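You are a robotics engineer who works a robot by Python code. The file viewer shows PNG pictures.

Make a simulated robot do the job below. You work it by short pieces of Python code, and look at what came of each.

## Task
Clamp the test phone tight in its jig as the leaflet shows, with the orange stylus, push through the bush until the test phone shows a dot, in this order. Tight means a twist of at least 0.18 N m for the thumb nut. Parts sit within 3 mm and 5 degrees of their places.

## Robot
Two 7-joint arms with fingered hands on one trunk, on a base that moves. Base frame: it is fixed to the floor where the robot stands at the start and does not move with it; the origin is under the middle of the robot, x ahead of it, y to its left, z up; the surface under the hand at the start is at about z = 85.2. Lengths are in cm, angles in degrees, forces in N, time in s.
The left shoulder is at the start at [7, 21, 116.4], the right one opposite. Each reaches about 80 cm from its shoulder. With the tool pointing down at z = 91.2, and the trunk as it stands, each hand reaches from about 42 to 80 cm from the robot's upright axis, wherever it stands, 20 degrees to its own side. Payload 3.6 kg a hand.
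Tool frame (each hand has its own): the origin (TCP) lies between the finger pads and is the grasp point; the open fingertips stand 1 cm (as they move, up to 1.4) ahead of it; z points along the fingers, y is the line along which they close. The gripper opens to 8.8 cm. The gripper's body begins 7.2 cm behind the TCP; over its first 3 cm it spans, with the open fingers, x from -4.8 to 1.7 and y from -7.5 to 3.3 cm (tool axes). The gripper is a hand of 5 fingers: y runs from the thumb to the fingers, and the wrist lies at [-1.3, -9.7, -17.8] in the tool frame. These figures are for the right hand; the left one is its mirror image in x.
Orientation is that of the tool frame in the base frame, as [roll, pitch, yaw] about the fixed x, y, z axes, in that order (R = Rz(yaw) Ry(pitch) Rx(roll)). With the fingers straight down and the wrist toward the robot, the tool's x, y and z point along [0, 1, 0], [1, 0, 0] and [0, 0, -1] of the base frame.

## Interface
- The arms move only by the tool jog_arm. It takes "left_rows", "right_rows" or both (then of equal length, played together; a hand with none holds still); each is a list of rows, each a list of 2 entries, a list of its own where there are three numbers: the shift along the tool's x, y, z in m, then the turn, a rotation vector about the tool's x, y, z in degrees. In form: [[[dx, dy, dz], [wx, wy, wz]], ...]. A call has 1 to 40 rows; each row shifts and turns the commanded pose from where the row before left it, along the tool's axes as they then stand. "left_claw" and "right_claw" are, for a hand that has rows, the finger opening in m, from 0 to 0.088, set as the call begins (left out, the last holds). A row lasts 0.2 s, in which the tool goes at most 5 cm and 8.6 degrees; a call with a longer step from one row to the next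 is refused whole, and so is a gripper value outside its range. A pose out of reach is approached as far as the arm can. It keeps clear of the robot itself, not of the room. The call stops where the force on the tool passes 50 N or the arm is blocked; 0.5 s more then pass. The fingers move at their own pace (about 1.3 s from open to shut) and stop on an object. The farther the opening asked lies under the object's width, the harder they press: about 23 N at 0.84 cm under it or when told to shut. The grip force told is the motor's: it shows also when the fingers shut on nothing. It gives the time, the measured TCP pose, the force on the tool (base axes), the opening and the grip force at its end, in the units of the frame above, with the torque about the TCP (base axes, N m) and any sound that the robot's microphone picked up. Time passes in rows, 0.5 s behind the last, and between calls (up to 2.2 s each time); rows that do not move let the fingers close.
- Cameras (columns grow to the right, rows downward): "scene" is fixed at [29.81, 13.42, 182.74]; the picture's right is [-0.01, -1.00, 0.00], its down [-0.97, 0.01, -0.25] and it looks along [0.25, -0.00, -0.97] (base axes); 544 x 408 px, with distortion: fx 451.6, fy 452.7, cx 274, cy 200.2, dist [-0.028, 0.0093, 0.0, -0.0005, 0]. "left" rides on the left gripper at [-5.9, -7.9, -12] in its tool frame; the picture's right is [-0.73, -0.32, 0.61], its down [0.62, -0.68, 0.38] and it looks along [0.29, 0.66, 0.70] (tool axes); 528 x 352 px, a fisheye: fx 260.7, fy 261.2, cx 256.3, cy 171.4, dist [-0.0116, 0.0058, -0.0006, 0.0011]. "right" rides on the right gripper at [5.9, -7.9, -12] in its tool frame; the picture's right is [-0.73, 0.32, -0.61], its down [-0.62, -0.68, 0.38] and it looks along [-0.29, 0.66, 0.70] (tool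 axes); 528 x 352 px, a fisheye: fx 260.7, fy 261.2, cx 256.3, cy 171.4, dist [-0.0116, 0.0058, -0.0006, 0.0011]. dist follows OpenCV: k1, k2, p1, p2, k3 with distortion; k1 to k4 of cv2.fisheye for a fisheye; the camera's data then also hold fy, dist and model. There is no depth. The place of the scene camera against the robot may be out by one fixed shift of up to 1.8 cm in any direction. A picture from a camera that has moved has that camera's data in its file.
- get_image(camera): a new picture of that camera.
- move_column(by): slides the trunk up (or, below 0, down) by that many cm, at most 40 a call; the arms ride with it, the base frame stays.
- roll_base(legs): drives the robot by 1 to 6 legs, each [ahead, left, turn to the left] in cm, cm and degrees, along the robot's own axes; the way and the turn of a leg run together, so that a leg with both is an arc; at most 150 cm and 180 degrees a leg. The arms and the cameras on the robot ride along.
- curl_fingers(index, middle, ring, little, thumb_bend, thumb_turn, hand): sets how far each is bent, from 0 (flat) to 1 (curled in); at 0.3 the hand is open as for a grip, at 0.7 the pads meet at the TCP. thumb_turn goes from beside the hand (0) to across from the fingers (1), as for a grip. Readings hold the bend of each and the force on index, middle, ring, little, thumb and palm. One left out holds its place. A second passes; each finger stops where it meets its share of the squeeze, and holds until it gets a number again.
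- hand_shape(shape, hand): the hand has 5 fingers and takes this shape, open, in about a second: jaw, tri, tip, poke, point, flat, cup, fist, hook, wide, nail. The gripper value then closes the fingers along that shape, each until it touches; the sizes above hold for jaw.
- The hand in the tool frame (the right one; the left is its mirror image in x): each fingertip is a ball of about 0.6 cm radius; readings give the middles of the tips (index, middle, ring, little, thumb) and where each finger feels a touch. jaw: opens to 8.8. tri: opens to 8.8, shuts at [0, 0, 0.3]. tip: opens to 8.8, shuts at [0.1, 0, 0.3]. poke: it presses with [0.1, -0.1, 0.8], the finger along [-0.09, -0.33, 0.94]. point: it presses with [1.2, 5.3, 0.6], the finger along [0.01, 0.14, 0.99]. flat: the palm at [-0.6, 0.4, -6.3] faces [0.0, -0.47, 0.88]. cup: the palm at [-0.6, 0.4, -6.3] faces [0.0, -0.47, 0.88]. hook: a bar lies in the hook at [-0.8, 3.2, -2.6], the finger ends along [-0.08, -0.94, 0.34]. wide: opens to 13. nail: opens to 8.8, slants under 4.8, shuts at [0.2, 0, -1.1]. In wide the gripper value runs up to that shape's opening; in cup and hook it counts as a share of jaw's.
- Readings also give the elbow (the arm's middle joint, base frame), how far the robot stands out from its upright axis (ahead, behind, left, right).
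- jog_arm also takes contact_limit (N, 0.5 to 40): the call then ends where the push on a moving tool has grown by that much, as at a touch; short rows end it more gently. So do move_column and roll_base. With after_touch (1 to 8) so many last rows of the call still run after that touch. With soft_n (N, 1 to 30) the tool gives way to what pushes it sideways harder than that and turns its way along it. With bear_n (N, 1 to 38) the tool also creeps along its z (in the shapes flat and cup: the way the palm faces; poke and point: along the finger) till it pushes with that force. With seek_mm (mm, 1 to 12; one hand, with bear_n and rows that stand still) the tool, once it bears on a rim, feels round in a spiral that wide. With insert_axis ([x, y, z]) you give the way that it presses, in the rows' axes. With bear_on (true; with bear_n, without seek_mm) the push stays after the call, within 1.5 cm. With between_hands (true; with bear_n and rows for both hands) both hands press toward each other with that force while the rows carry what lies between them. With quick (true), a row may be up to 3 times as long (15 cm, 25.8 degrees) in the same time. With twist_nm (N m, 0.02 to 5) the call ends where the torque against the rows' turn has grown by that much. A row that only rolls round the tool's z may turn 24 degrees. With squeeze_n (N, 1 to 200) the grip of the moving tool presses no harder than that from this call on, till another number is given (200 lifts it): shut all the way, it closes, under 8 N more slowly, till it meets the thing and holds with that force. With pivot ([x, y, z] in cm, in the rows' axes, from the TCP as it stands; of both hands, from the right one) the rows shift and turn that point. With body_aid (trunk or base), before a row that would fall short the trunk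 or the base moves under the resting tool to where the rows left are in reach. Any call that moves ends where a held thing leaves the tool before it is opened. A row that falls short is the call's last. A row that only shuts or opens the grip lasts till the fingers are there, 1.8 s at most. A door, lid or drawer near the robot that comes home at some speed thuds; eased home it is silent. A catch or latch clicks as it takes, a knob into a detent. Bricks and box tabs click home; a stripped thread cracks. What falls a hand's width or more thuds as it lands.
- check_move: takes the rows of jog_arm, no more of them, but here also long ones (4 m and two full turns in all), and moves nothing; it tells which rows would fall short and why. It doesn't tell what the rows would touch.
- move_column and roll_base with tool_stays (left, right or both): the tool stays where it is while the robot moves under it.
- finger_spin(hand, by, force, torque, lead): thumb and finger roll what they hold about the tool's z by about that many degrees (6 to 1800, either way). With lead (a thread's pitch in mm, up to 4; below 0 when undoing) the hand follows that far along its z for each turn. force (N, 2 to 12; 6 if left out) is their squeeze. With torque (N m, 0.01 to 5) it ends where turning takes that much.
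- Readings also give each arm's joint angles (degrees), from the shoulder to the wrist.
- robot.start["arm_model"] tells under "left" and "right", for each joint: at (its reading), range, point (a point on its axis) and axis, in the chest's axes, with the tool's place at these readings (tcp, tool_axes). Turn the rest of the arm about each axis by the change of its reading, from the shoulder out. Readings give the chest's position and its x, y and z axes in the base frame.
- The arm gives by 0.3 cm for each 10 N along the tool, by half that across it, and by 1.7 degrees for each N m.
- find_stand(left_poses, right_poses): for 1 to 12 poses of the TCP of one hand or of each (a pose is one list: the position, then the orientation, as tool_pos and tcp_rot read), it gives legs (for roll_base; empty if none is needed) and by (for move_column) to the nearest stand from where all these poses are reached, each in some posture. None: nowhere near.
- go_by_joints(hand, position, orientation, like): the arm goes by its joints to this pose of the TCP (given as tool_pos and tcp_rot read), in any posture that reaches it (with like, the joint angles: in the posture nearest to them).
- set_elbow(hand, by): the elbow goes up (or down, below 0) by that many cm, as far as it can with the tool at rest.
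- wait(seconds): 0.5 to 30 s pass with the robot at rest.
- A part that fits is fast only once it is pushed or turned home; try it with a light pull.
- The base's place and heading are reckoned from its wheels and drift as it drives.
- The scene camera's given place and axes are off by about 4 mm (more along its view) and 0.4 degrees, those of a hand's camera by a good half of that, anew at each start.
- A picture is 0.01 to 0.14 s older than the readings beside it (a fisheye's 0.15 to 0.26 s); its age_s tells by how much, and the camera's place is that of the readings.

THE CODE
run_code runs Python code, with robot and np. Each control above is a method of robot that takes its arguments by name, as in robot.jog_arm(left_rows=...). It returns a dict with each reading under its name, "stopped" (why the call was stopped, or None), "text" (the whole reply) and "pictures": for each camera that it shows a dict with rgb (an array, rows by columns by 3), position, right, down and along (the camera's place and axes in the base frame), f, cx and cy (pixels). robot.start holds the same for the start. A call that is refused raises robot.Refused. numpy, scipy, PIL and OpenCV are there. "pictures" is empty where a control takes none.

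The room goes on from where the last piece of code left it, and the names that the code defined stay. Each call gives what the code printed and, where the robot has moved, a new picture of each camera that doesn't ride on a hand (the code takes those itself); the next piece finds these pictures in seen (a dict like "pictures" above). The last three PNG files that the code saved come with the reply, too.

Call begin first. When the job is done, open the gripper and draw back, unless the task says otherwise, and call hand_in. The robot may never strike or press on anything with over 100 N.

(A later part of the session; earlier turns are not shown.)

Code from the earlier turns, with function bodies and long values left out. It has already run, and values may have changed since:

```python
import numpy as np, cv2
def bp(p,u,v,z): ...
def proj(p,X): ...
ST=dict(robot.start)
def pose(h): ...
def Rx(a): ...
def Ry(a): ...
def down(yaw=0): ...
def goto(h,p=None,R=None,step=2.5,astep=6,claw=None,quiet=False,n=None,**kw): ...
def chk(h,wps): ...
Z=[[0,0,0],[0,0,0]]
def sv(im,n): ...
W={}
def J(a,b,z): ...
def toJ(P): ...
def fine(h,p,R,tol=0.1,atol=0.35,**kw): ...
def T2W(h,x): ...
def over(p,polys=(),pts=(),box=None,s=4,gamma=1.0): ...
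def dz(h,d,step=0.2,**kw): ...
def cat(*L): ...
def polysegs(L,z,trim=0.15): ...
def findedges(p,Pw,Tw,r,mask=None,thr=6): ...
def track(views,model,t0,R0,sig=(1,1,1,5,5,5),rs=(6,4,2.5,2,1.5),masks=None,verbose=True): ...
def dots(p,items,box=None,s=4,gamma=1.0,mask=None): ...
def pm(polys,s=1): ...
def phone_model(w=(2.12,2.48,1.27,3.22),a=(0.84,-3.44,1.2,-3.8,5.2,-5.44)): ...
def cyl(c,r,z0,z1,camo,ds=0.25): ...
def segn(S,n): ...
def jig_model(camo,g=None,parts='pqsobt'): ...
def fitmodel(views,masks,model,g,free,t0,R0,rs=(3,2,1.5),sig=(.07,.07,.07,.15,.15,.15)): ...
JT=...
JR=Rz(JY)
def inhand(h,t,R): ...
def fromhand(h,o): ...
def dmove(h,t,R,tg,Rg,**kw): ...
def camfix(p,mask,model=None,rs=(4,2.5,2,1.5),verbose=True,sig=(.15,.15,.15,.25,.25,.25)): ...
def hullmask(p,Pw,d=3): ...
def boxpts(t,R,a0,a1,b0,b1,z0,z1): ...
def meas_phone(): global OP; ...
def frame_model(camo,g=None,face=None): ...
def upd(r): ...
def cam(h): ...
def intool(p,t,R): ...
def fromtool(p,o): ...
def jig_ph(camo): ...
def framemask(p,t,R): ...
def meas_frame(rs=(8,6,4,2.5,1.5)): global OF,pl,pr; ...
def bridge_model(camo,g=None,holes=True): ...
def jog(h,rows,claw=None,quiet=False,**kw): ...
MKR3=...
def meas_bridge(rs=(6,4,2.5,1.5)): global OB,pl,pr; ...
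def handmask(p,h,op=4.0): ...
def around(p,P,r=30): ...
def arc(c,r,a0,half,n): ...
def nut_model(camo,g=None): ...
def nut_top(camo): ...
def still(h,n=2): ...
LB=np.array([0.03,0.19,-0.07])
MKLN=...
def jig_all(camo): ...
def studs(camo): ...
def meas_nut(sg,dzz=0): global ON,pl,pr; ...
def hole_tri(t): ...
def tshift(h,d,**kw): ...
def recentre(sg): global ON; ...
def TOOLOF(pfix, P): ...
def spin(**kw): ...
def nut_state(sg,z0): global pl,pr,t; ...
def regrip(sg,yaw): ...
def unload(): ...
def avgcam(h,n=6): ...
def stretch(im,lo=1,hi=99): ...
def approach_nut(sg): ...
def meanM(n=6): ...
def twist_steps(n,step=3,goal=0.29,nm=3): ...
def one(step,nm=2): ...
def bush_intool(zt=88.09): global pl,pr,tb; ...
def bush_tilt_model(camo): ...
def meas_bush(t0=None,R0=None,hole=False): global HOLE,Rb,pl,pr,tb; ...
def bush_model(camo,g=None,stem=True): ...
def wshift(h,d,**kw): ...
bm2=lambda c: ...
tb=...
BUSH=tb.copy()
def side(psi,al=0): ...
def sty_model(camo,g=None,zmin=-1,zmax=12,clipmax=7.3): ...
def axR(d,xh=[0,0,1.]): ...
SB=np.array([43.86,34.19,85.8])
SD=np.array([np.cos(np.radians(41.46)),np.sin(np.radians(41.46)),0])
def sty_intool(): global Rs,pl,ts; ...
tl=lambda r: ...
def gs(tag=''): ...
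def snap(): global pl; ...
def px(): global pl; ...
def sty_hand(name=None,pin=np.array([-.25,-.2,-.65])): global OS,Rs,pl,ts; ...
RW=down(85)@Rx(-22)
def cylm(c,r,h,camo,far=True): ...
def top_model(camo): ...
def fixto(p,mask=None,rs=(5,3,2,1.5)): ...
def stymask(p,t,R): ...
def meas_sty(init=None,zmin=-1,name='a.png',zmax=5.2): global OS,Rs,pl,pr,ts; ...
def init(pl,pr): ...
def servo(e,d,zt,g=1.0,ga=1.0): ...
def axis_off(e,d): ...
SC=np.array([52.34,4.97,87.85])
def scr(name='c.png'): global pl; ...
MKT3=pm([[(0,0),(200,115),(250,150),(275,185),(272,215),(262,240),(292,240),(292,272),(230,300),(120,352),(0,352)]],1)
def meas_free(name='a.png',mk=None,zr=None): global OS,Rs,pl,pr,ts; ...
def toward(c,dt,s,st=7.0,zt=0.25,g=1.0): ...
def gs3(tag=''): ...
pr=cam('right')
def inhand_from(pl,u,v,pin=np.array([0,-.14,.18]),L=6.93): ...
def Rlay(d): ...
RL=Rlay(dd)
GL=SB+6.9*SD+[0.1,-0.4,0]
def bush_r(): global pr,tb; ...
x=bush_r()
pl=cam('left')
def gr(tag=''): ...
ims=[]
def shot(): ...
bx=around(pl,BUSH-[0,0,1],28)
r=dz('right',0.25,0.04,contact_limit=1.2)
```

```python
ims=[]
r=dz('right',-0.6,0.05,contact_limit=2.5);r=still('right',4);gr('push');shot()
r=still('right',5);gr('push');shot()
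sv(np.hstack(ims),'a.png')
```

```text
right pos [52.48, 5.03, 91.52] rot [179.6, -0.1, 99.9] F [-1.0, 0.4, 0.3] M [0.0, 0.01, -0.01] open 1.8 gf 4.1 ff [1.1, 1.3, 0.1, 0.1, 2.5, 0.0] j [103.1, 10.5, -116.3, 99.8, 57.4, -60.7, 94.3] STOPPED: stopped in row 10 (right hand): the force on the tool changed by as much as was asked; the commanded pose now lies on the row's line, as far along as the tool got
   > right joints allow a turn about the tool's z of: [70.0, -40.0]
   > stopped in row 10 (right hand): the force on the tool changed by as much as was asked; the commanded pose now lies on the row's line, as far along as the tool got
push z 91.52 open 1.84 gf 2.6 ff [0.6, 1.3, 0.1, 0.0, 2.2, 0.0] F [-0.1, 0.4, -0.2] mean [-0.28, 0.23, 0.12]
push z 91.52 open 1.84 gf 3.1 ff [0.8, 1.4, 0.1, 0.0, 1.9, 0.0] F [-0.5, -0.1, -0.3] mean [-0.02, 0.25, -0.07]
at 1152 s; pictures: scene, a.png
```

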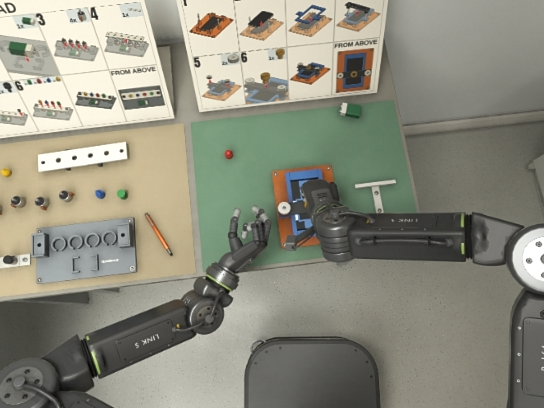

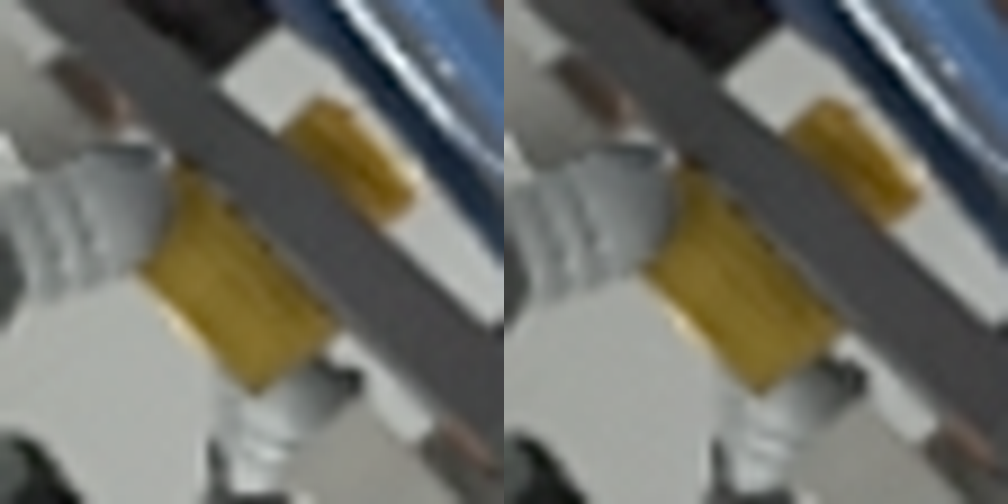

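```python
ims=[]
hd_=lambda r:[l for l in r['text'].split('\n') if 'heard' in l]
r=jog('right',[Z]*4,claw=0.034,quiet=True)
r=dz('right',2.2,0.4,quiet=True)
r=jog('right',[Z]*7,claw=0.003,squeeze_n=10,quiet=True);print(ST['right_fingertips']);shot()
x=bush_r()
r=dz('right',-1.6,0.1,contact_limit=2);gr('touch');print(tl(r));shot()
for F in(4,7):
    r=jog('right',[Z]*8,bear_n=F,quiet=True);gr('bear %d'%F);print(hd_(r),tl(r))
    if hd_(r):break
shot()
sv(np.hstack(ims),'a.png')
```

```text
[[0.68, 0.67, 0.27], [-0.86, 0.78, 0.26], [-2.11, -0.65, -4.58], [-2.98, -0.68, -5.16], [0.02, -0.81, 0.25]]
bush [52.41  4.97 91.85] in right tool [0.03 0.05 1.94]
right pos [52.4, 5.06, 92.64] rot [179.6, -0.1, 99.9] F [0.5, 0.0, -0.6] M [-0.02, 0.01, -0.01] open 0.43 gf 0.0 ff [0.0, 0.0, 0.0, 0.0, 0.1, 0.0] j [103.8, 11.3, -115.0, 100.6, 58.6, -61.6, 93.2] STOPPED: stopped in row 13 (right hand): the force on the tool changed by as much as was asked; the commanded pose now lies on the row's line, as far along as the tool got
   > right joints allow a turn about the tool's z of: [70.0, -40.0]
   > heard: snap
   > stopped in row 13 (right hand): the force on the tool changed by as much as was asked; the commanded pose now lies on the row's line, as far along as the tool got
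touch z 92.64 open 0.43 gf 0.0 ff [0.0, 0.0, 0.0, 0.0, 0.1, 0.0] F [0.5, 0.0, -0.6] mean [-0.13, -0.07, 0.12]
[]
bear 4 z 92.62 open 0.44 gf 0.1 ff [0.1, 0.1, 0.0, 0.0, 2.6, 0.1] F [-1.7, 1.5, 2.7] mean [-1.05, 0.22, 3.84]
[] ['right_touch: [-, -, -, -, [0.3, -1.1, 0.98]]']
bear 7 z 92.46 open 0.53 gf 0.0 ff [4.1, 0.0, 0.1, 0.0, 0.0, 0.0] F [1.3, 0.6, 2.7] mean [-0.55, 0.04, 5.83]
[] ['right_touch: [[0.65, 0.41, 0.62], -, -, -, -]']
at 1166 s; pictures: scene, a.png
```

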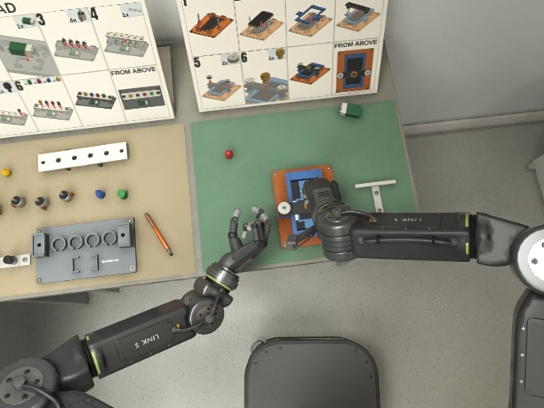

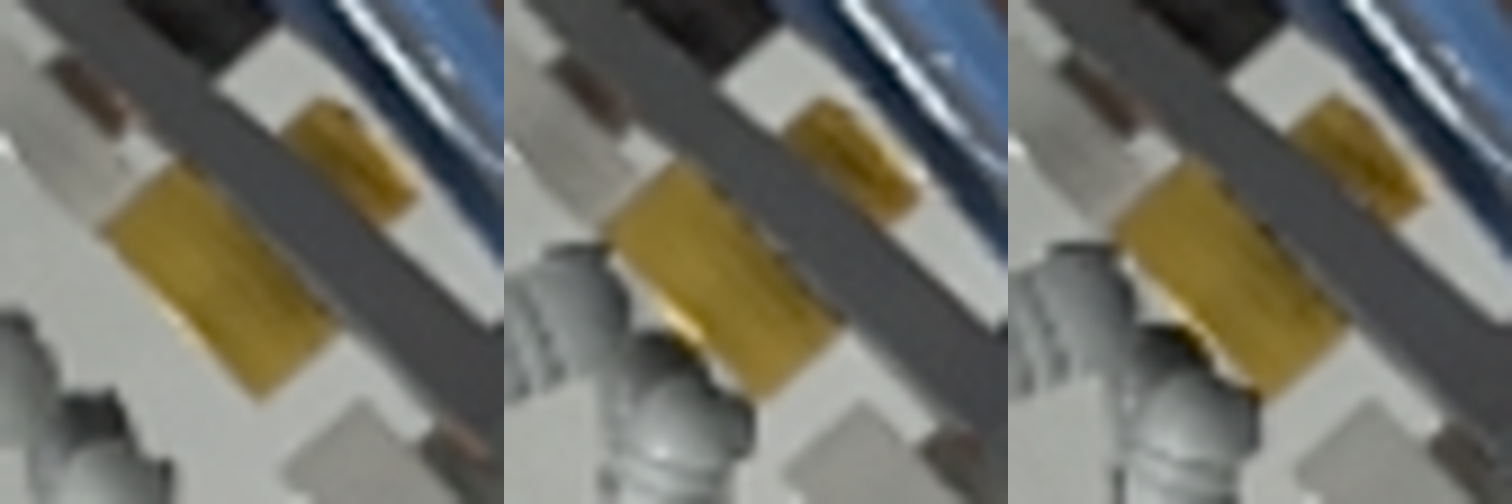

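```python
ims=[]
r=dz('right',1.0,0.3,quiet=True)
r=jog('right',[Z]*5,claw=0.036,quiet=True);still('right')
x=bush_r();tshift('right',[x[0]*.8,x[1]*.8,0],quiet=True)
r=dz('right',-(x[2]+0.15),0.15,contact_limit=2,quiet=True);still('right');x=bush_r()
if np.hypot(x[0],x[1]+.05)>0.12: tshift('right',[x[0]*.7,(x[1]+.05)*.7,0],quiet=True);still('right');x=bush_r()
still('right',4);gr('free');shot()
r=jog('right',[Z]*7,claw=0.0,squeeze_n=4,quiet=True);print(tl(r),hd_(r));still('right',4);gr('grip');shot()
r=dz('right',0.25,0.03,contact_limit=1.3);still('right',4);gr('pull');shot()
sv(np.hstack(ims),'a.png')
```

```text
bush [52.24  5.   91.85] in right tool [0.11 0.03 1.68]
bush [52.29  5.   91.85] in right tool [-0.04 -0.06 -0.19]
free z 91.5 open 3.58 gf 0.1 ff [0.1, 0.0, 0.0, 0.0, 0.0, 0.1] F [0.7, -0.4, 0.1] mean [0.11, 0.11, 0.04]
['right_touch: [[0.53, 1.04, 0.23], [-0.51, 1.12, 0.28], -, -, [0.05, -1.35, 0.26]]'] []
grip z 91.52 open 1.79 gf 4.6 ff [1.5, 1.9, 0.1, 0.1, 4.1, 0.0] F [-1.4, -0.5, -0.3] mean [-0.73, -0.11, 0.35]
right pos [52.61, 5.21, 91.69] rot [179.6, -0.1, 99.9] F [-0.1, -0.1, -0.9] M [0.04, 0.01, -0.02] open 1.85 gf 4.2 ff [1.6, 1.7, 0.0, 0.0, 4.0, 0.0] j [102.0, 11.1, -115.0, 99.9, 56.9, -61.8, 93.5] STOPPED: stopped in row 9 (right hand): the force on the tool changed by as much as was asked; the commanded pose now lies on the row's line, as far along as the tool got
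   > right joints allow a turn about the tool's z of: [70.0, -40.0]
   > stopped in row 9 (right hand): the force on the tool changed by as much as was asked; the commanded pose now lies on the row's line, as far along as the tool got
pull z 91.7 open 1.88 gf 3.9 ff [1.3, 1.2, 0.0, 0.0, 4.3, 0.0] F [-2.8, -1.4, -2.0] mean [-0.97, -0.36, -0.2]
at 1183 s; pictures: scene, a.png
```

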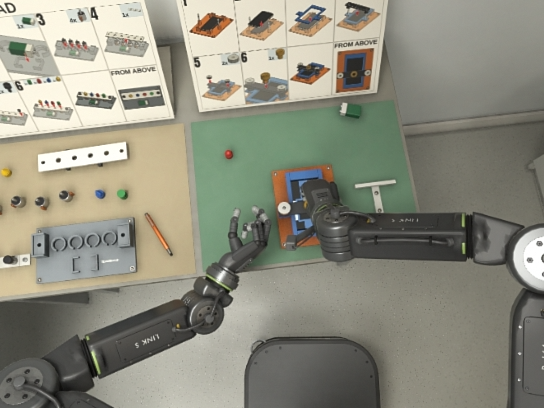

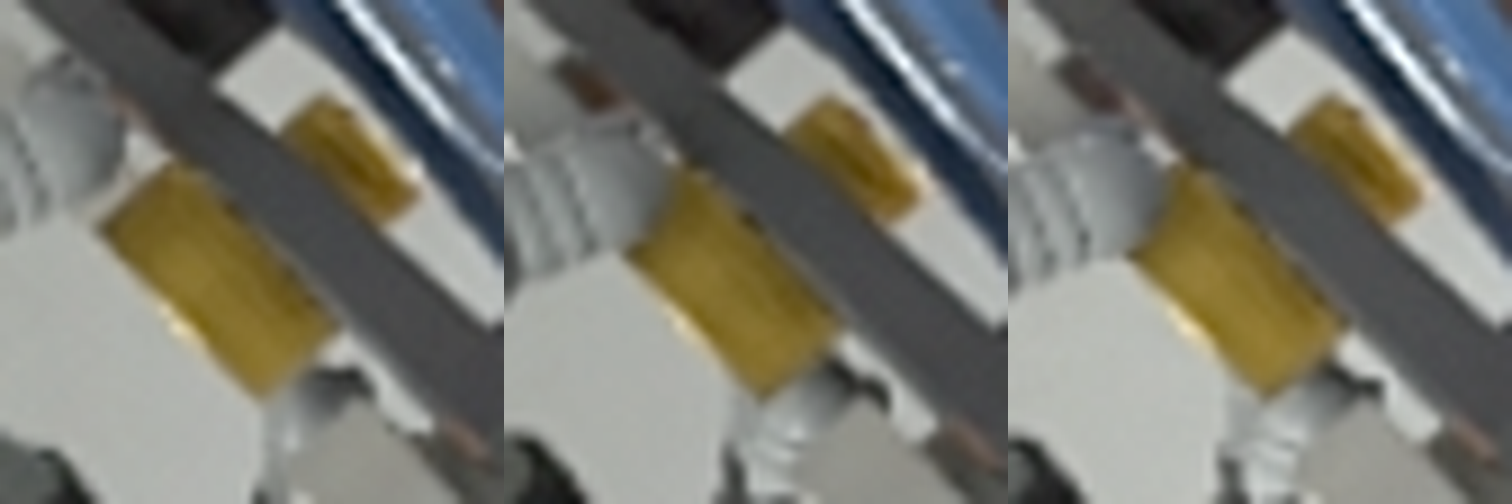

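```python
r=tshift('right',[0,0,0.08],quiet=True);print(hd_(r))
r=jog('right',[Z]*5,claw=0.04,quiet=True);print(hd_(r))
r=dz('right',6,0.6,quiet=True);print(hd_(r))
goto('right',[58,-4,99],down(60),step=1.5,quiet=True)
fine('right',np.array([61,-7,95.]),RW,step=1.5)
goto('left',[50,16,101],side(10,10),step=1.2,quiet=True)
goto('left',[53.5,5,101],side(15,12),step=1.2,quiet=True);still('left')
pl=cam('left');W['dot1']=pl
pf,_=fixto(pl,MKT3)
sv(over(pl,box=around(pl,SC,70),s=8,gamma=.7),'a.png')
g=np.linspace(-3.5,3.5,700);A,B=np.meshgrid(g,g);P=SC+(-B.ravel())[:,None]*JR[:,0]+(-A.ravel())[:,None]*JR[:,1]
def topview(p):
    uv=proj(p,P).reshape(700,700,2).astype(np.float32);return cv2.remap(p['rgb'],uv[...,0],uv[...,1],cv2.INTER_CUBIC)
sv(topview(pf),'b.png')
```

```text
[]
[]
[]
right pos [61.03, -6.96, 95.0] rot [157.9, 0.1, 174.9] F [-0.3, 0.4, 0.4] M [-0.02, 0.0, -0.03] open 4.02 gf 0.0 ff [0.0, 0.0, 0.1, 0.0, 0.0, 0.1] j [75.7, 31.5, -78.8, 62.1, 132.6, -59.2, -73.0]
   > right joints allow a turn about the tool's z of: [40.0, -20.0]
at 1199 s; pictures: scene, a.png, b.png
```

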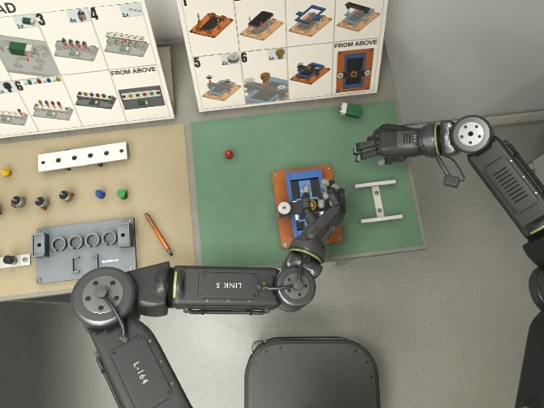

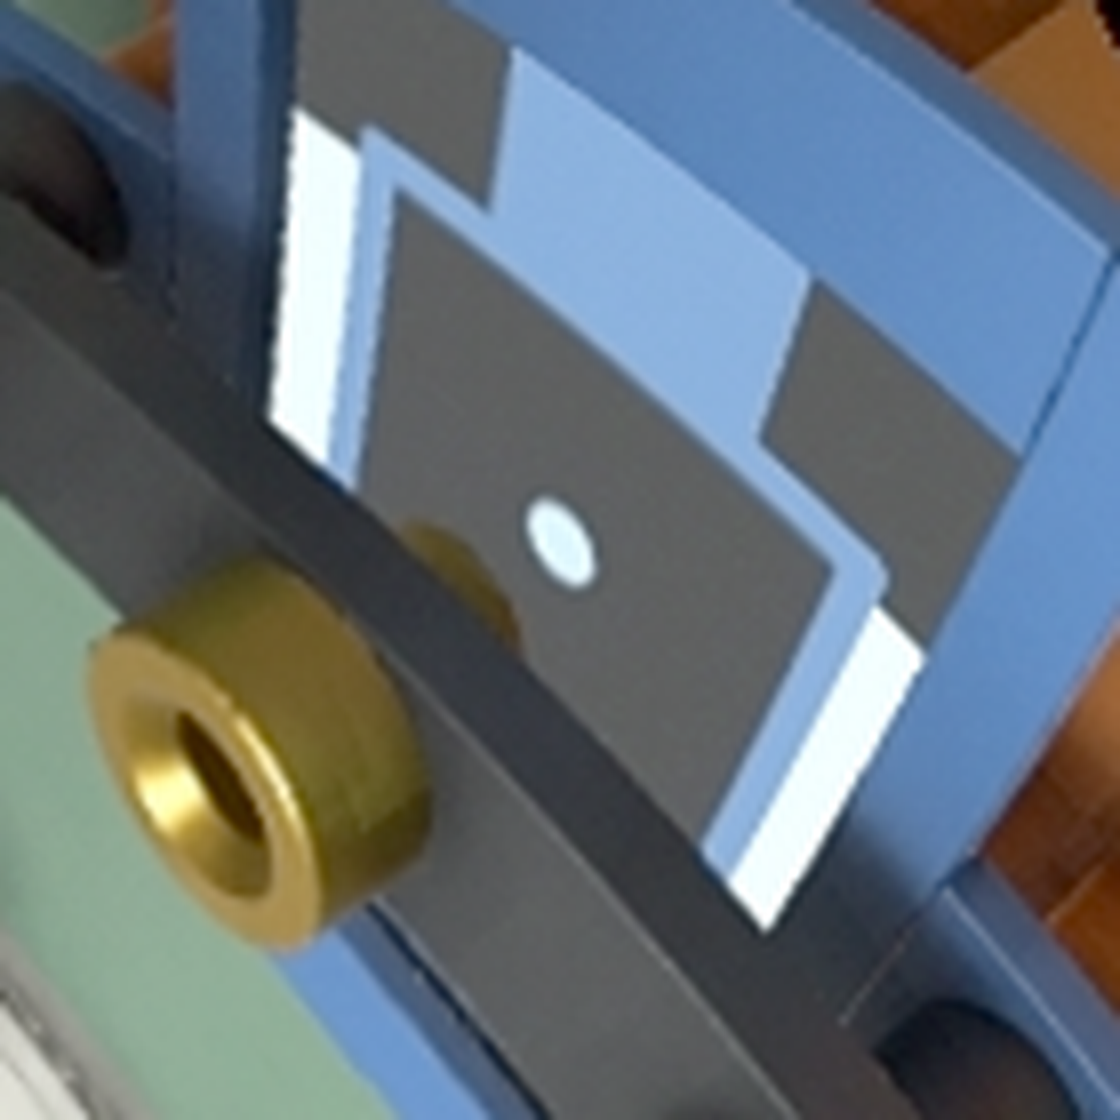

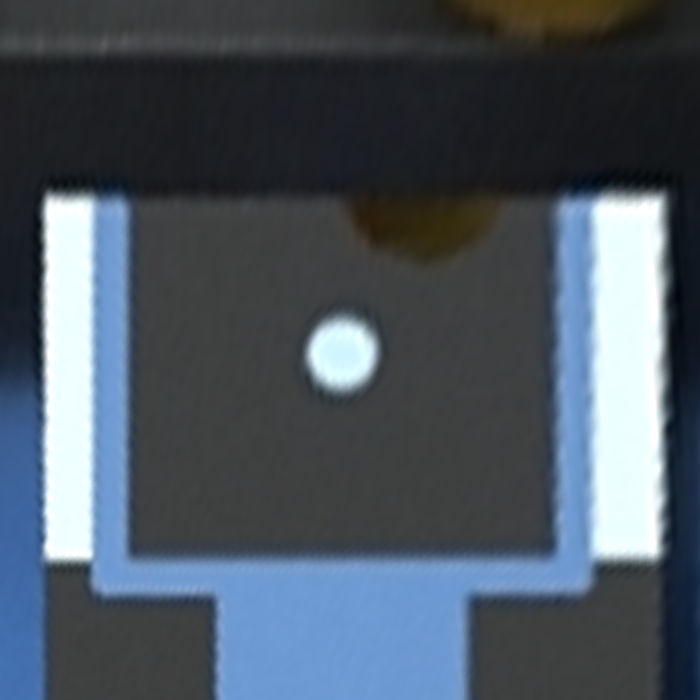

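```python
goto('left',[51,20,101],side(15,12),step=1.5,quiet=True)
goto('left',[50,30,97],side(25,60),step=1.5,astep=5,quiet=True)
goto('left',[48.5,38,94],down(-55),step=1.5,astep=5,quiet=True)
r=upd(robot.hand_shape(shape='nail',hand='left'))
jog('left',[Z]*6,claw=0.018,quiet=True)
fine('left',np.array([48.4,38,88.0]),down(-55),step=.8,contact_limit=3);still('left')
pl=cam('left')
def find_sty(p):
    im=p['rgb'].astype(int);m=(im[...,0]>im[...,2]+70)&(im[...,0]>im[...,1]+35)&~MKLN
    m[:100]=False;m[:,:250]=False;v,u=np.nonzero(m);Q=np.array([bp(p,a,b,85.8) for a,b in zip(u,v)])
    Q=Q[np.linalg.norm(Q-(SB+4*SD),axis=1)<6];c=Q.mean(0);d=np.linalg.svd(Q-c)[2][0];d*=np.sign(d@SD)
    s=(Q-c)@d;t0=c+d*(np.percentile(s,1)-1.4)
    return track([p],lambda c:sty_model(c,zmax=6),t0,axR(d),sig=(.3,.3,.02,.02,.02,2),masks=[MKLN],rs=(4,3,2,1.5))
SB2,SR2=find_sty(pl);hd=np.degrees(np.arctan2(SR2[1,2],SR2[0,2]));print(SB2,hd)
c,d=sty_intool()
```

```text
left pos [48.32, 38.07, 87.94] rot [-180.0, 0.1, 34.9] F [-0.8, 0.9, 0.0] M [0.02, -0.01, -0.01] open 1.82 gf 0.0 ff [0.0, 0.1, 0.1, 0.0, 0.0, 0.0] j [86.5, 78.1, -104.8, 91.8, 121.3, -46.9, -58.3]
   > left joints allow a turn about the tool's z of: [50.0, -150.0]
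  fit t [43.2  34.58 85.8 ] rpy [179.98 -90.    33.55] n 52 med px 0.14 sd [0.02 0.02 0.02 0.02 0.02 0.33]
[43.2  34.58 85.8 ] 33.5356957878195
ball [43.2  34.58 85.8 ] dir in tool [ 1.    0.03 -0.  ] s at pinch 6.20 axis at pinch [ 0.   -0.13  2.36]
at 1215 s; pictures: scene, a.png
```

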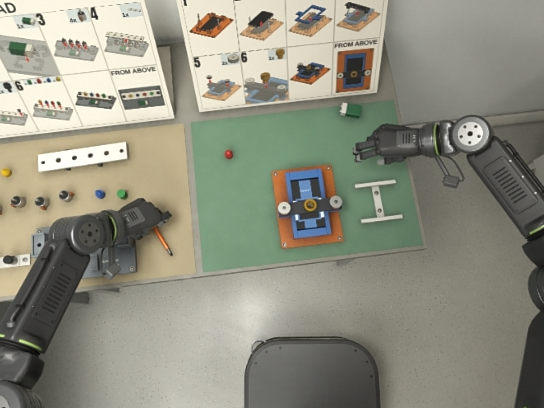

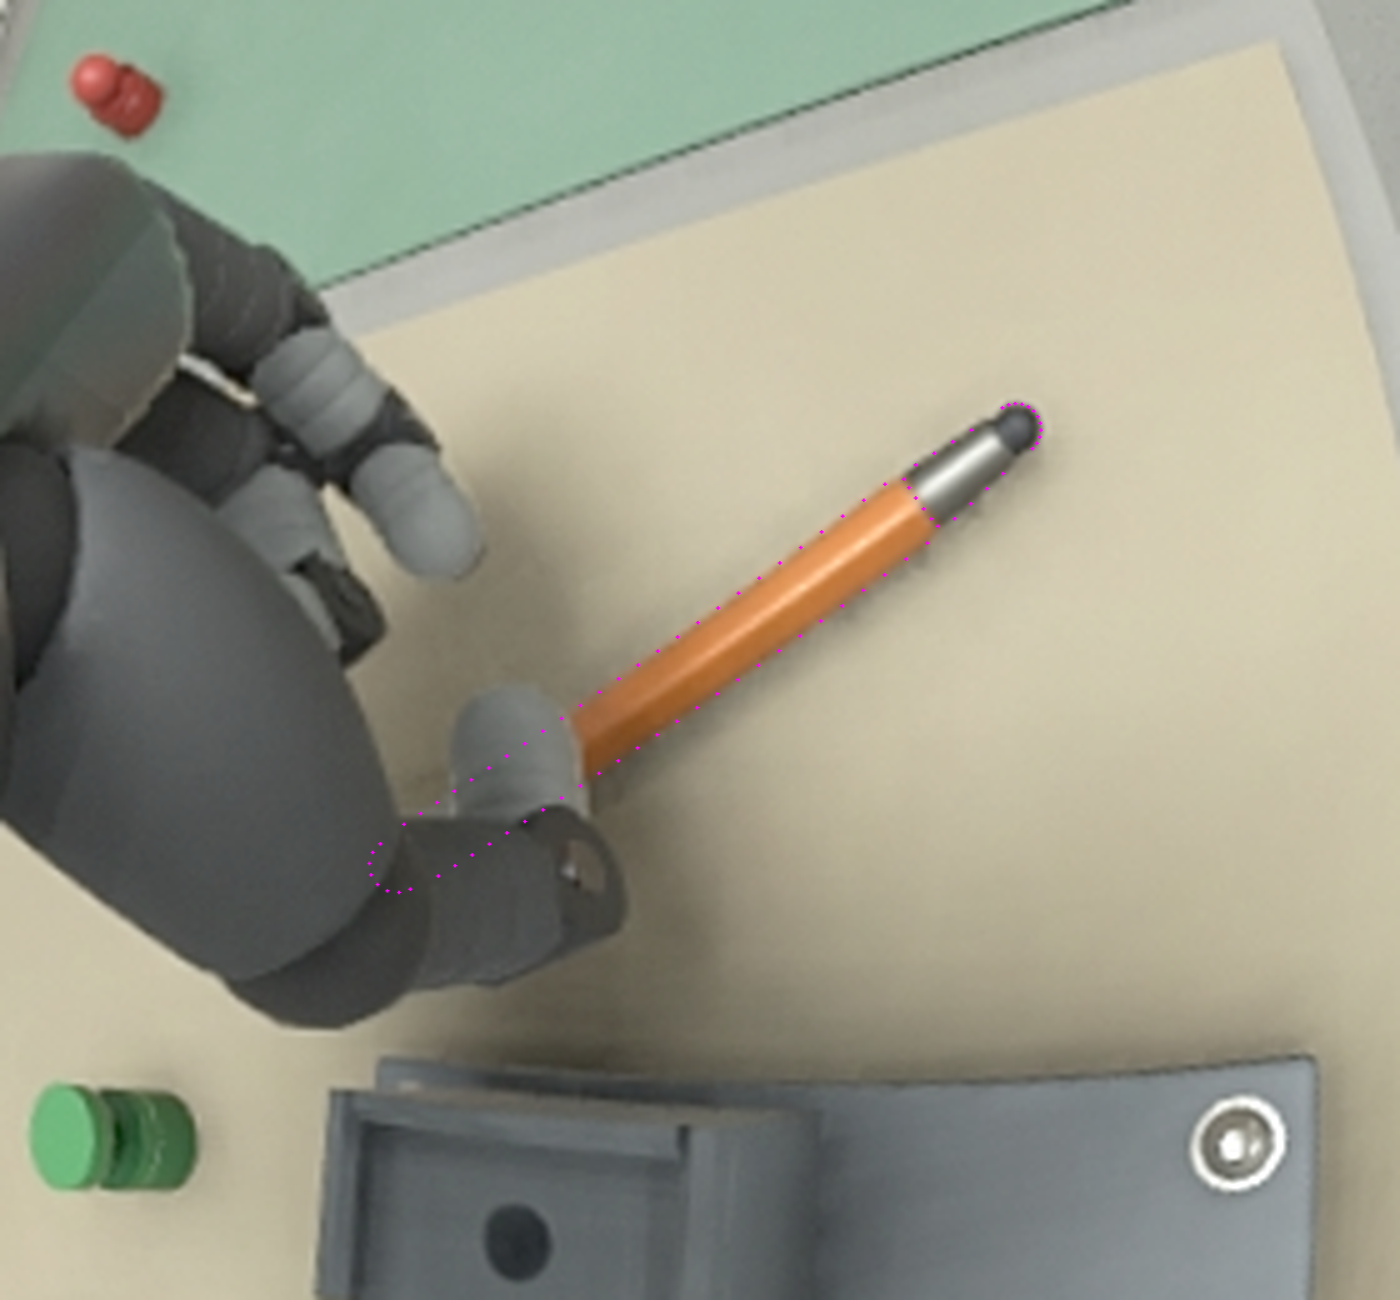

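```python
G=SB2+6.3*SR2[:,2];RN=down(hd-90)@Rx(-3.5)
fine('left',np.array([G[0],G[1],86.3]),RN,step=.4,contact_limit=2.5);still('left')
c,d=sty_intool()
tshift('left',[0,c[1]+0.1-0.06*(c[2]+.95),0],quiet=True)
r=dz('left',-(c[2]+0.3),0.2,contact_limit=2,quiet=True);still('left');print(ST['left_finger forces'])
c,d=sty_intool()
if abs(c[1]+.1)>.15: tshift('left',[0,(c[1]+0.1)*.8,0],quiet=True)
if not r['stopped']:
    r=dz('left',-0.9,0.1,contact_limit=2);print(ST['left_fingertips'],tl(r));still('left')
    c,d=sty_intool()
    if c[2]<-0.7:
        r=jog('left',[Z]*3,bear_n=5,quiet=True);gs();print(tl(r))
        r=jog('left',[Z]*5,claw=0.0,squeeze_n=5,bear_n=5,quiet=True);gs();print(tl(r))
        r=dz('left',1.2,0.6,quiet=True);gs();print(tl(r))
        r=jog('left',[Z]*3,claw=0.0,squeeze_n=7,quiet=True);gs();print(tl(r))
        OS=(np.array([-6.25,-.2,-.4])+LB,axR([1,0,-.04]));sty_hand('b.png')
```

```text
left pos [48.37, 38.04, 86.31] rot [176.6, 0.1, 33.4] F [0.2, 0.2, -0.7] M [0.02, 0.01, 0.04] open 1.82 gf 0.1 ff [0.1, 0.1, 0.0, 0.0, 0.1, 0.0] j [81.9, 77.6, -103.5, 89.1, 128.8, -44.9, -68.0]
   > left joints allow a turn about the tool's z of: [50.0, -20.0]
ball [43.15 34.63 85.8 ] dir in tool [ 1.  0. -0.] s at pinch 6.25 axis at pinch [ 0.   -0.14  0.8 ]
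[0.0, 0.0, 0.0, 0.1, 0.1, 0.1]
ball [43.24 34.6  85.8 ] dir in tool [ 1.  0. -0.] s at pinch 6.28 axis at pinch [ 0.    0.2  -0.16]
left pos [48.51, 38.0, 84.67] rot [176.6, 0.1, 33.4] F [0.7, -1.1, 0.6] M [-0.01, 0.01, 0.0] open 1.85 gf 0.0 ff [0.0, 0.0, 0.0, 0.1, 0.9, 0.0] j [79.3, 76.4, -103.2, 87.5, 130.2, -43.3, -70.2] STOPPED: stopped in row 9 (left hand): the force on the tool changed by as much as was asked; the commanded pose now lies on the row's line, as far along as the tool got
   > left joints allow a turn about the tool's z of: [50.0, -20.0]
   > stopped in row 9 (left hand): the force on the tool changed by as much as was asked; the commanded pose now lies on the row's line, as far along as the tool got
[[-0.21, 1.49, -0.96], [0.65, -0.34, -3.83], [2.08, -0.65, -4.56], [3.0, -0.75, -5.08], [-0.26, -1.55, -1.17]] ['left_touch: [-, -, -, -, [-0.18, -1.53, -0.46]]']
ball [43.12 34.44 85.8 ] dir in tool [ 1.  0. -0.] s at pinch 6.33 axis at pinch [ 0.   -0.16 -0.83]
 open 1.87 gf 0.0 ff [0.1, 0.0, 0.0, 0.1, 3.5, 0.1] tips [-0.21  1.49 -0.96] [-0.15 -1.58 -1.22] dist 3.08
['left_touch: [-, -, -, -, [-0.15, -1.66, -0.58]]']
 open 0.56 gf 4.4 ff [7.1, 0.0, 0.0, 0.0, 5.7, 0.0] tips [-0.33  0.57 -1.14] [-0.22 -1.07 -1.21] dist 1.65
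['left_touch: [[-0.52, 0.28, -0.82], -, -, -, [-0.25, -0.84, -0.9]]']
 open 0.36 gf 4.8 ff [3.7, 0.0, 0.0, 0.0, 3.5, 0.0] tips [-0.29  0.65 -0.97] [-0.22 -1.07 -1.21] dist 1.74
['left_touch: [[-0.14, 0.23, -0.65], -, -, -, [-0.1, -0.68, -0.79]]']
 open 0.26 gf 7.0 ff [6.4, 0.0, 0.0, 0.0, 6.3, 0.0] tips [-0.29  0.65 -0.97] [-0.23 -1.06 -1.15] dist 1.72
['left_touch: [[-0.06, 0.22, -0.67], -, -, -, [-0.12, -0.6, -0.74]]']
ball [43.06 34.71 85.96] in tool [-6.38 -0.39 -0.14] dir [ 1.    0.04 -0.07] s 6.15 axis at pinch [-0.25 -0.16 -0.59] px [353.18 156.74] [274.76 210.79]
at 1229 s; pictures: scene, a.png, b.png
```

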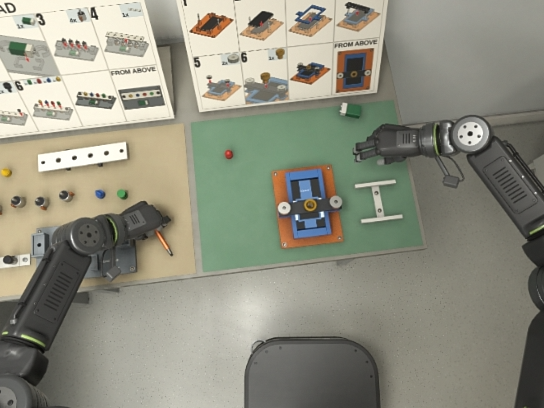

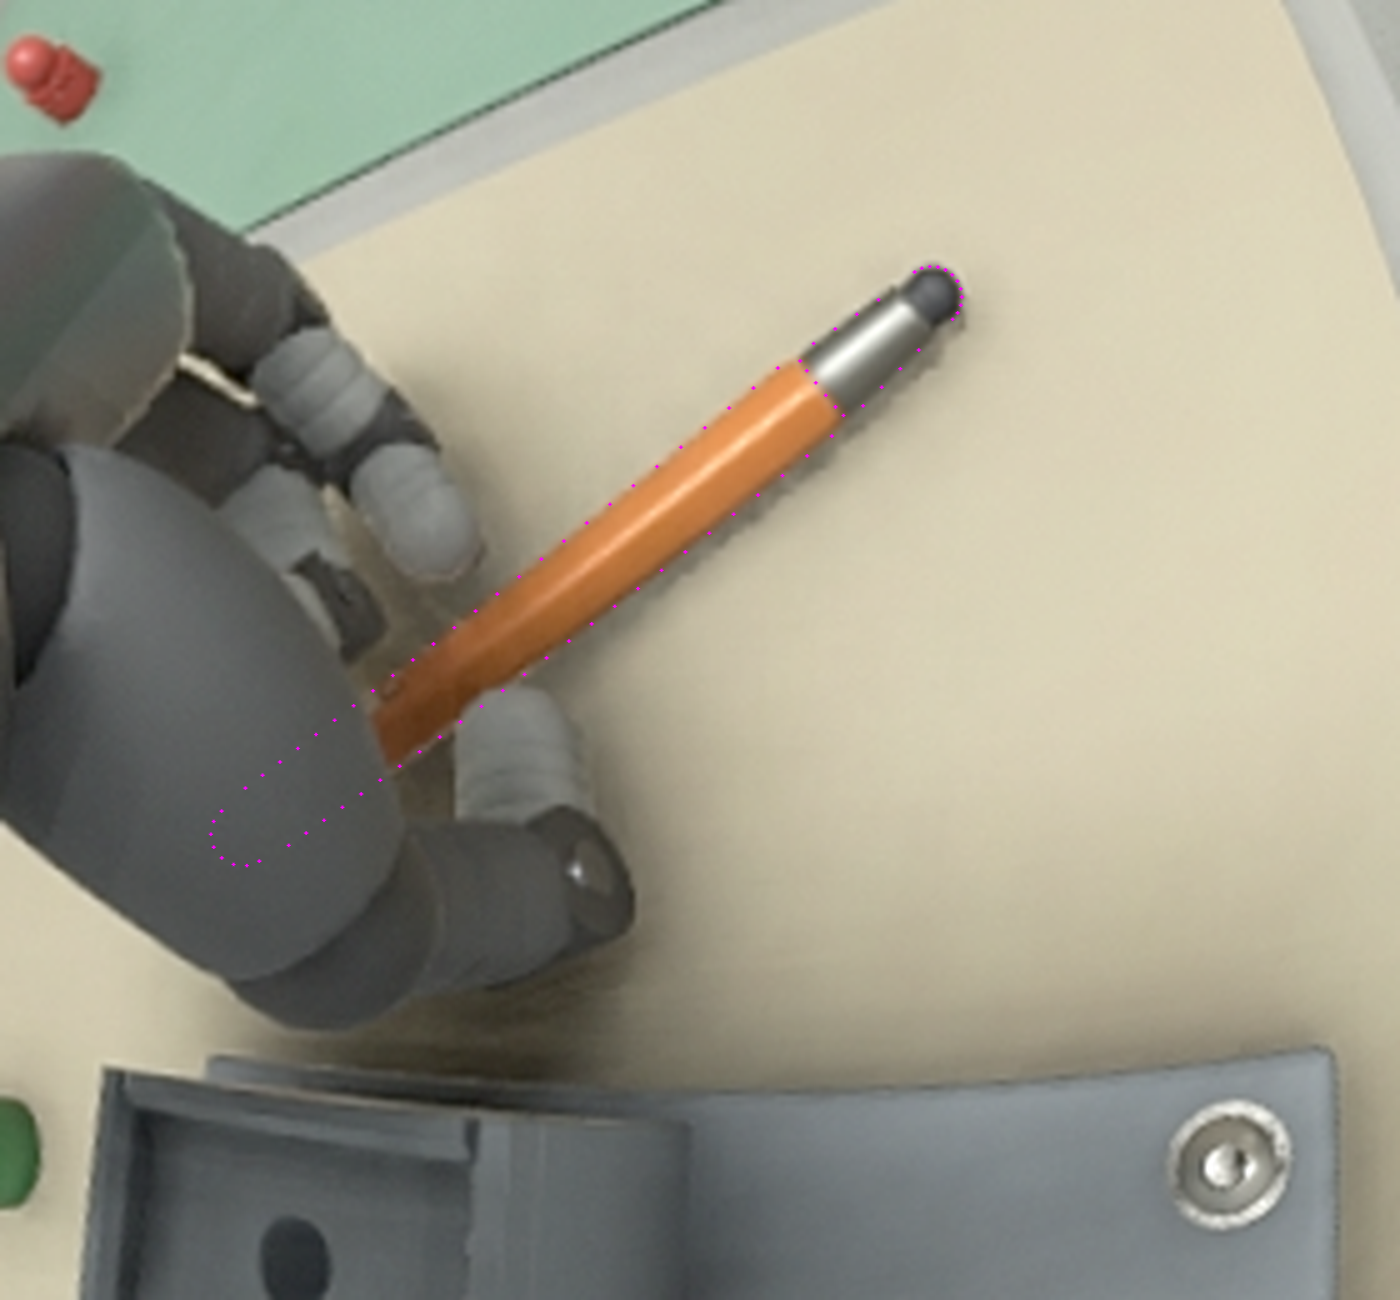

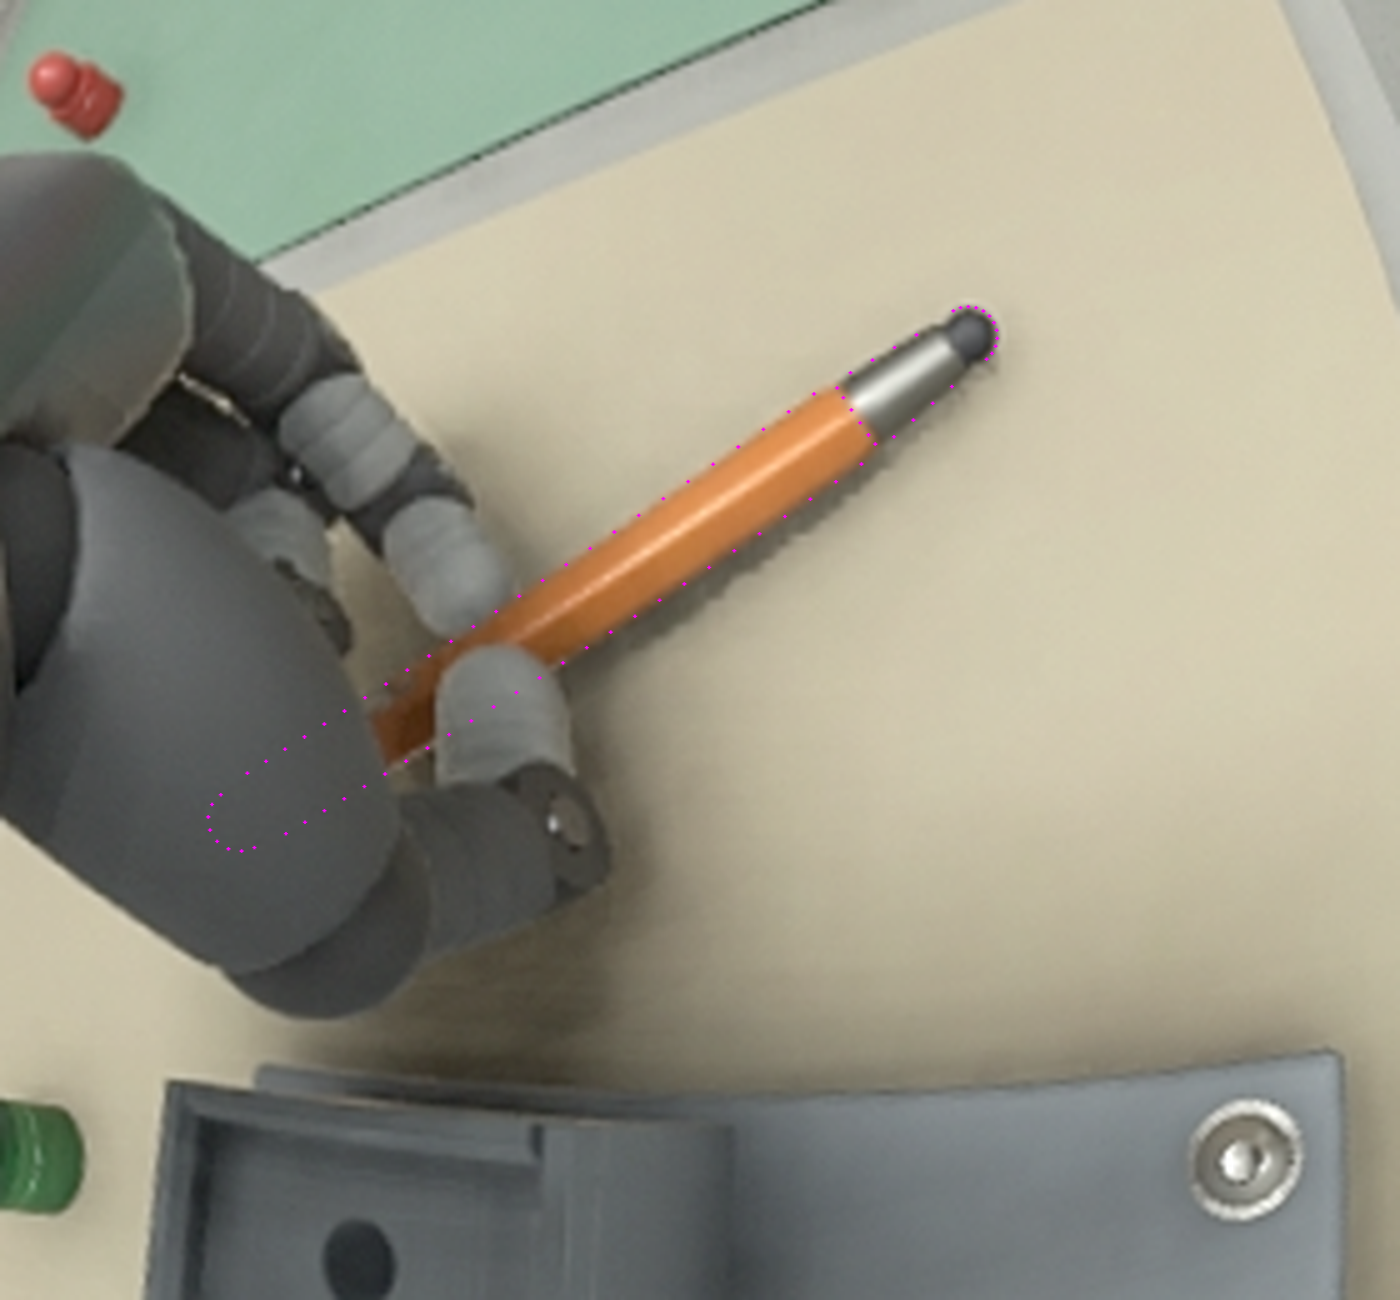

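```python
goto('left',[48.6,37,89],down(-55),step=.7,quiet=True);gs()
goto('left',[51,24,91.5],side(20,50),step=1.1,astep=3.5,quiet=True);gs()
if ST['left_opening']>0.15:
    goto('left',[51,19,98.5],side(15,8),step=1.0,astep=3.5,quiet=True);gs()
if ST['left_opening']>0.15:
    goto('left',[52.5,14,100.1],side(15,8),step=1.0,quiet=True)
    goto('left',[52.8,5.1,100.1],side(15,8),step=1.0,quiet=True);gs();still('left')
    sty_hand()
    def init2(pl,pr):
        o=pl;best=None
        return None
    tp,Rt=pose('left')
    e,d=meas_sty();e,d=meas_sty()
```

```text
open 0.25 gf 6.9 ff [6.5, 0.1, 0.0, 0.0, 6.8, 0.0] tips [-0.29  0.65 -0.97] [-0.23 -1.06 -1.15] dist 1.72
 open 0.19 gf 7.2 ff [7.0, 0.0, 0.1, 0.0, 6.5, 0.1] tips [-0.31  0.55 -0.98] [-0.21 -0.91 -1.07] dist 1.47
 open 0.15 gf 6.8 ff [6.6, 0.1, 0.0, 0.1, 6.2, 0.0] tips [-0.31  0.55 -0.98] [-0.21 -0.91 -1.07] dist 1.47
at 1237 s; pictures: scene
```

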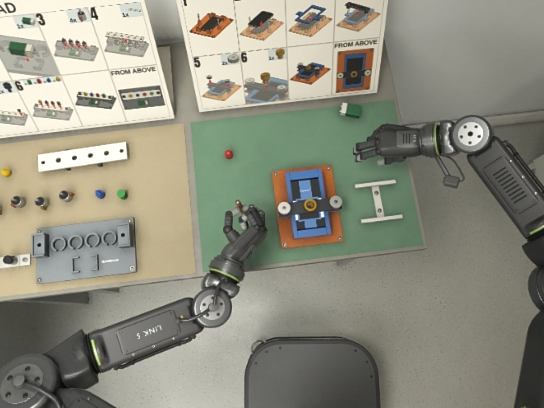

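```python
goto('left',[51.5,21.5,90.5],side(25,55),step=1.6,astep=7,quiet=True,claw=0.0,squeeze_n=5);gs()
r=goto('left',[52,23,85.9],down(-55),step=1.0,astep=6,quiet=True);gs();print(tl(r))
still('left');sty_hand('a.png')
```

```text
open 0.21 gf 4.6 ff [4.0, 0.0, 0.0, 0.0, 4.3, 0.0] tips [-0.31  0.55 -0.98] [-0.15 -0.96 -1.22] dist 1.54
 open 0.2 gf 4.9 ff [3.7, 0.1, 0.0, 0.1, 4.0, 0.0] tips [-0.35  0.44 -1.11] [-0.15 -0.96 -1.22] dist 1.42
['left_touch: [[-0.24, 0.12, -0.84], -, -, -, [-0.28, -0.75, -0.63]]']
ball [46.61 19.45 86.39] in tool [-6.46 -0.28 -0.15] dir [ 1.    0.03 -0.04] s 6.22 axis at pinch [-0.25 -0.1  -0.4 ] px [353.18 154.28] [276.9  209.91]
at 1241 s; pictures: scene, a.png
```

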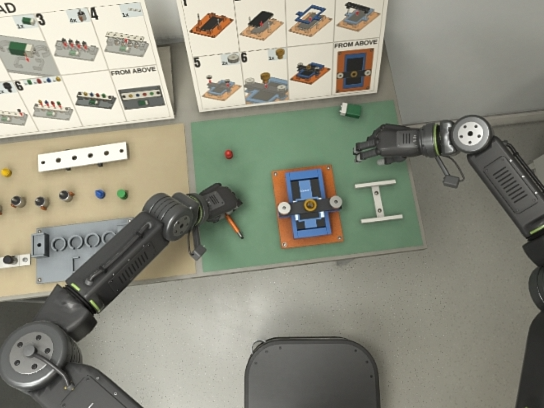

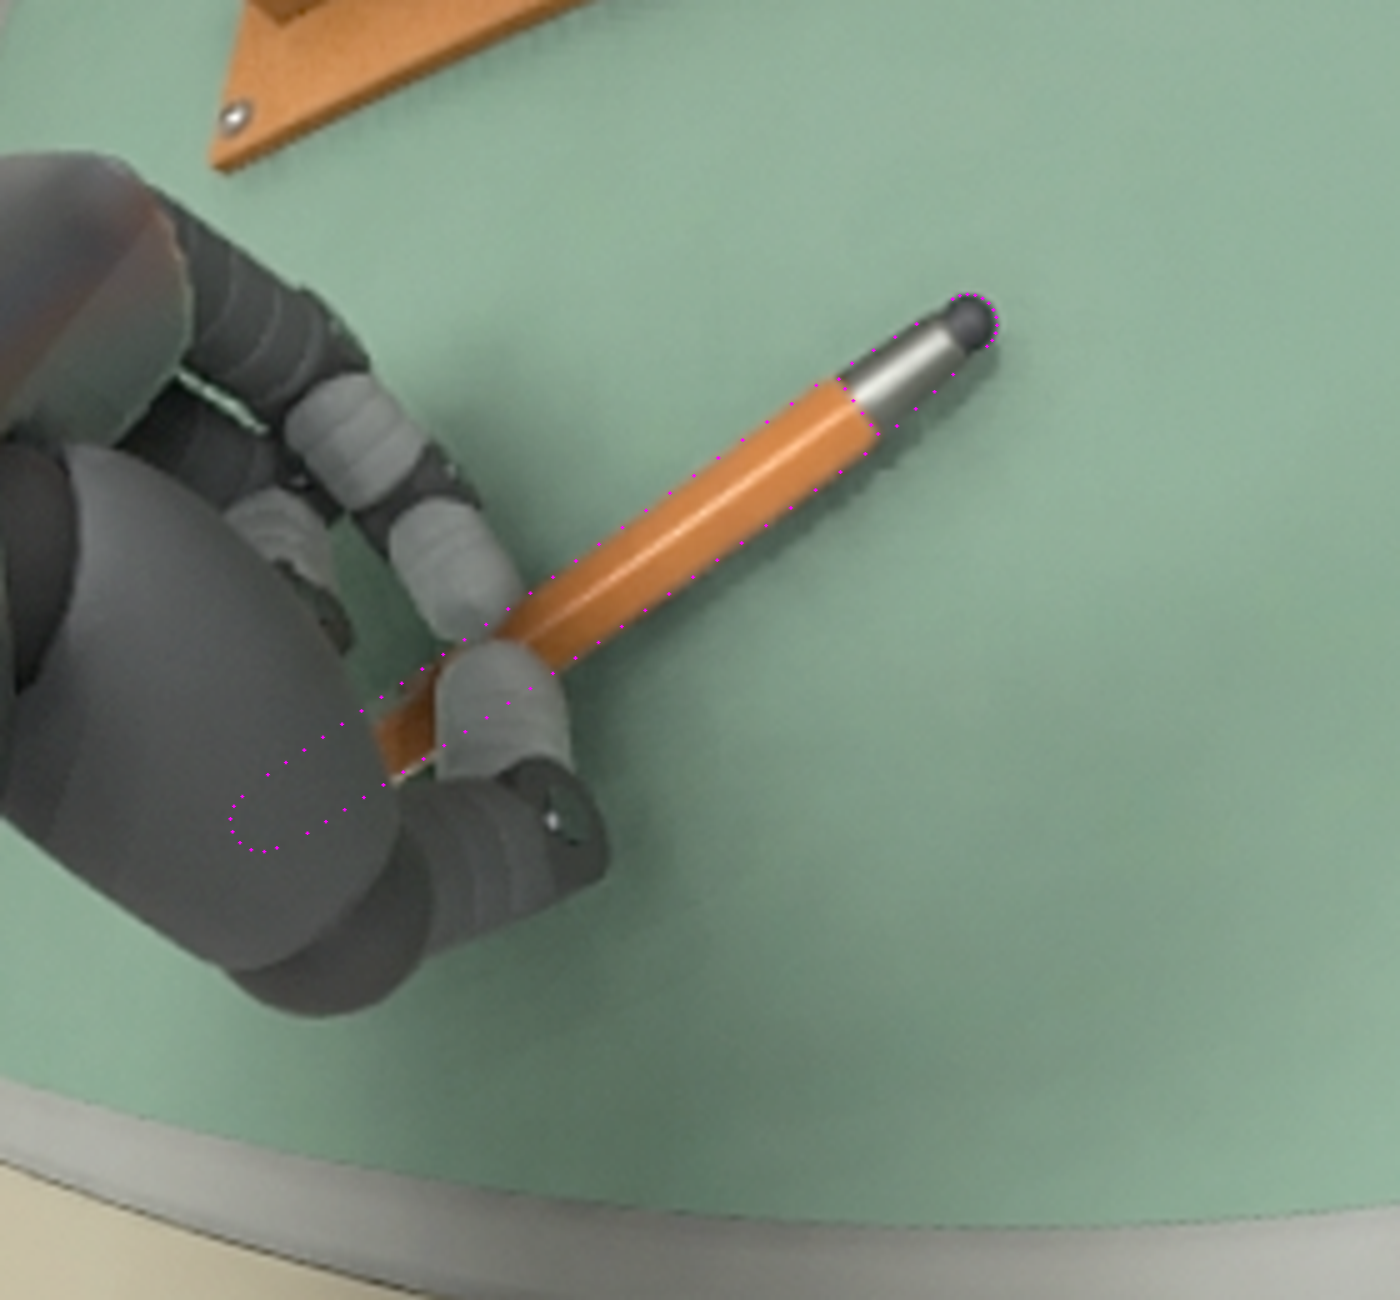

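```python
print(J(2,11.5,0),J(2,5.2,0));
pj=cam('right');print([toJ(bp(W['base_screen'],u/2.5,v/2.5,85.98)) for u,v in((858,638),(618,378))])
RP=down(6.71)@Ry(-6);print(RP@np.array([1,0,-.04]))
if (RP@np.array([1,0,-.04]))[2]>0: RP=down(6.71)@Ry(6);print(RP@np.array([1,0,-.04]))
def JJ(a,b,z): return np.array([*(JT+JR@np.array([a,b,0]))[:2],z])
r=chk('left',[(JJ(2.3,16,86.3),RP),(JJ(2.3,11.7,86.3),RP),(JJ(2.3,11.7,85.4),RP)])
```

```text
[54.29 16.88  0.  ] [55.02 10.62  0.  ]
[array([-8.81,  6.95, 85.98]), array([ 8.44,  7.21, 85.98])]
[-0.12  0.99 -0.06]
every row is in reach
left fingertips at the last pose, as now bent (base frame): [[55.1, 16.9, 86.3], [54.2, 18.3, 90.0], [53.8, 19.7, 90.5], [53.6, 20.8, 90.9], [53.6, 17.0, 86.5]]
at 1241 s; pictures: scene
```

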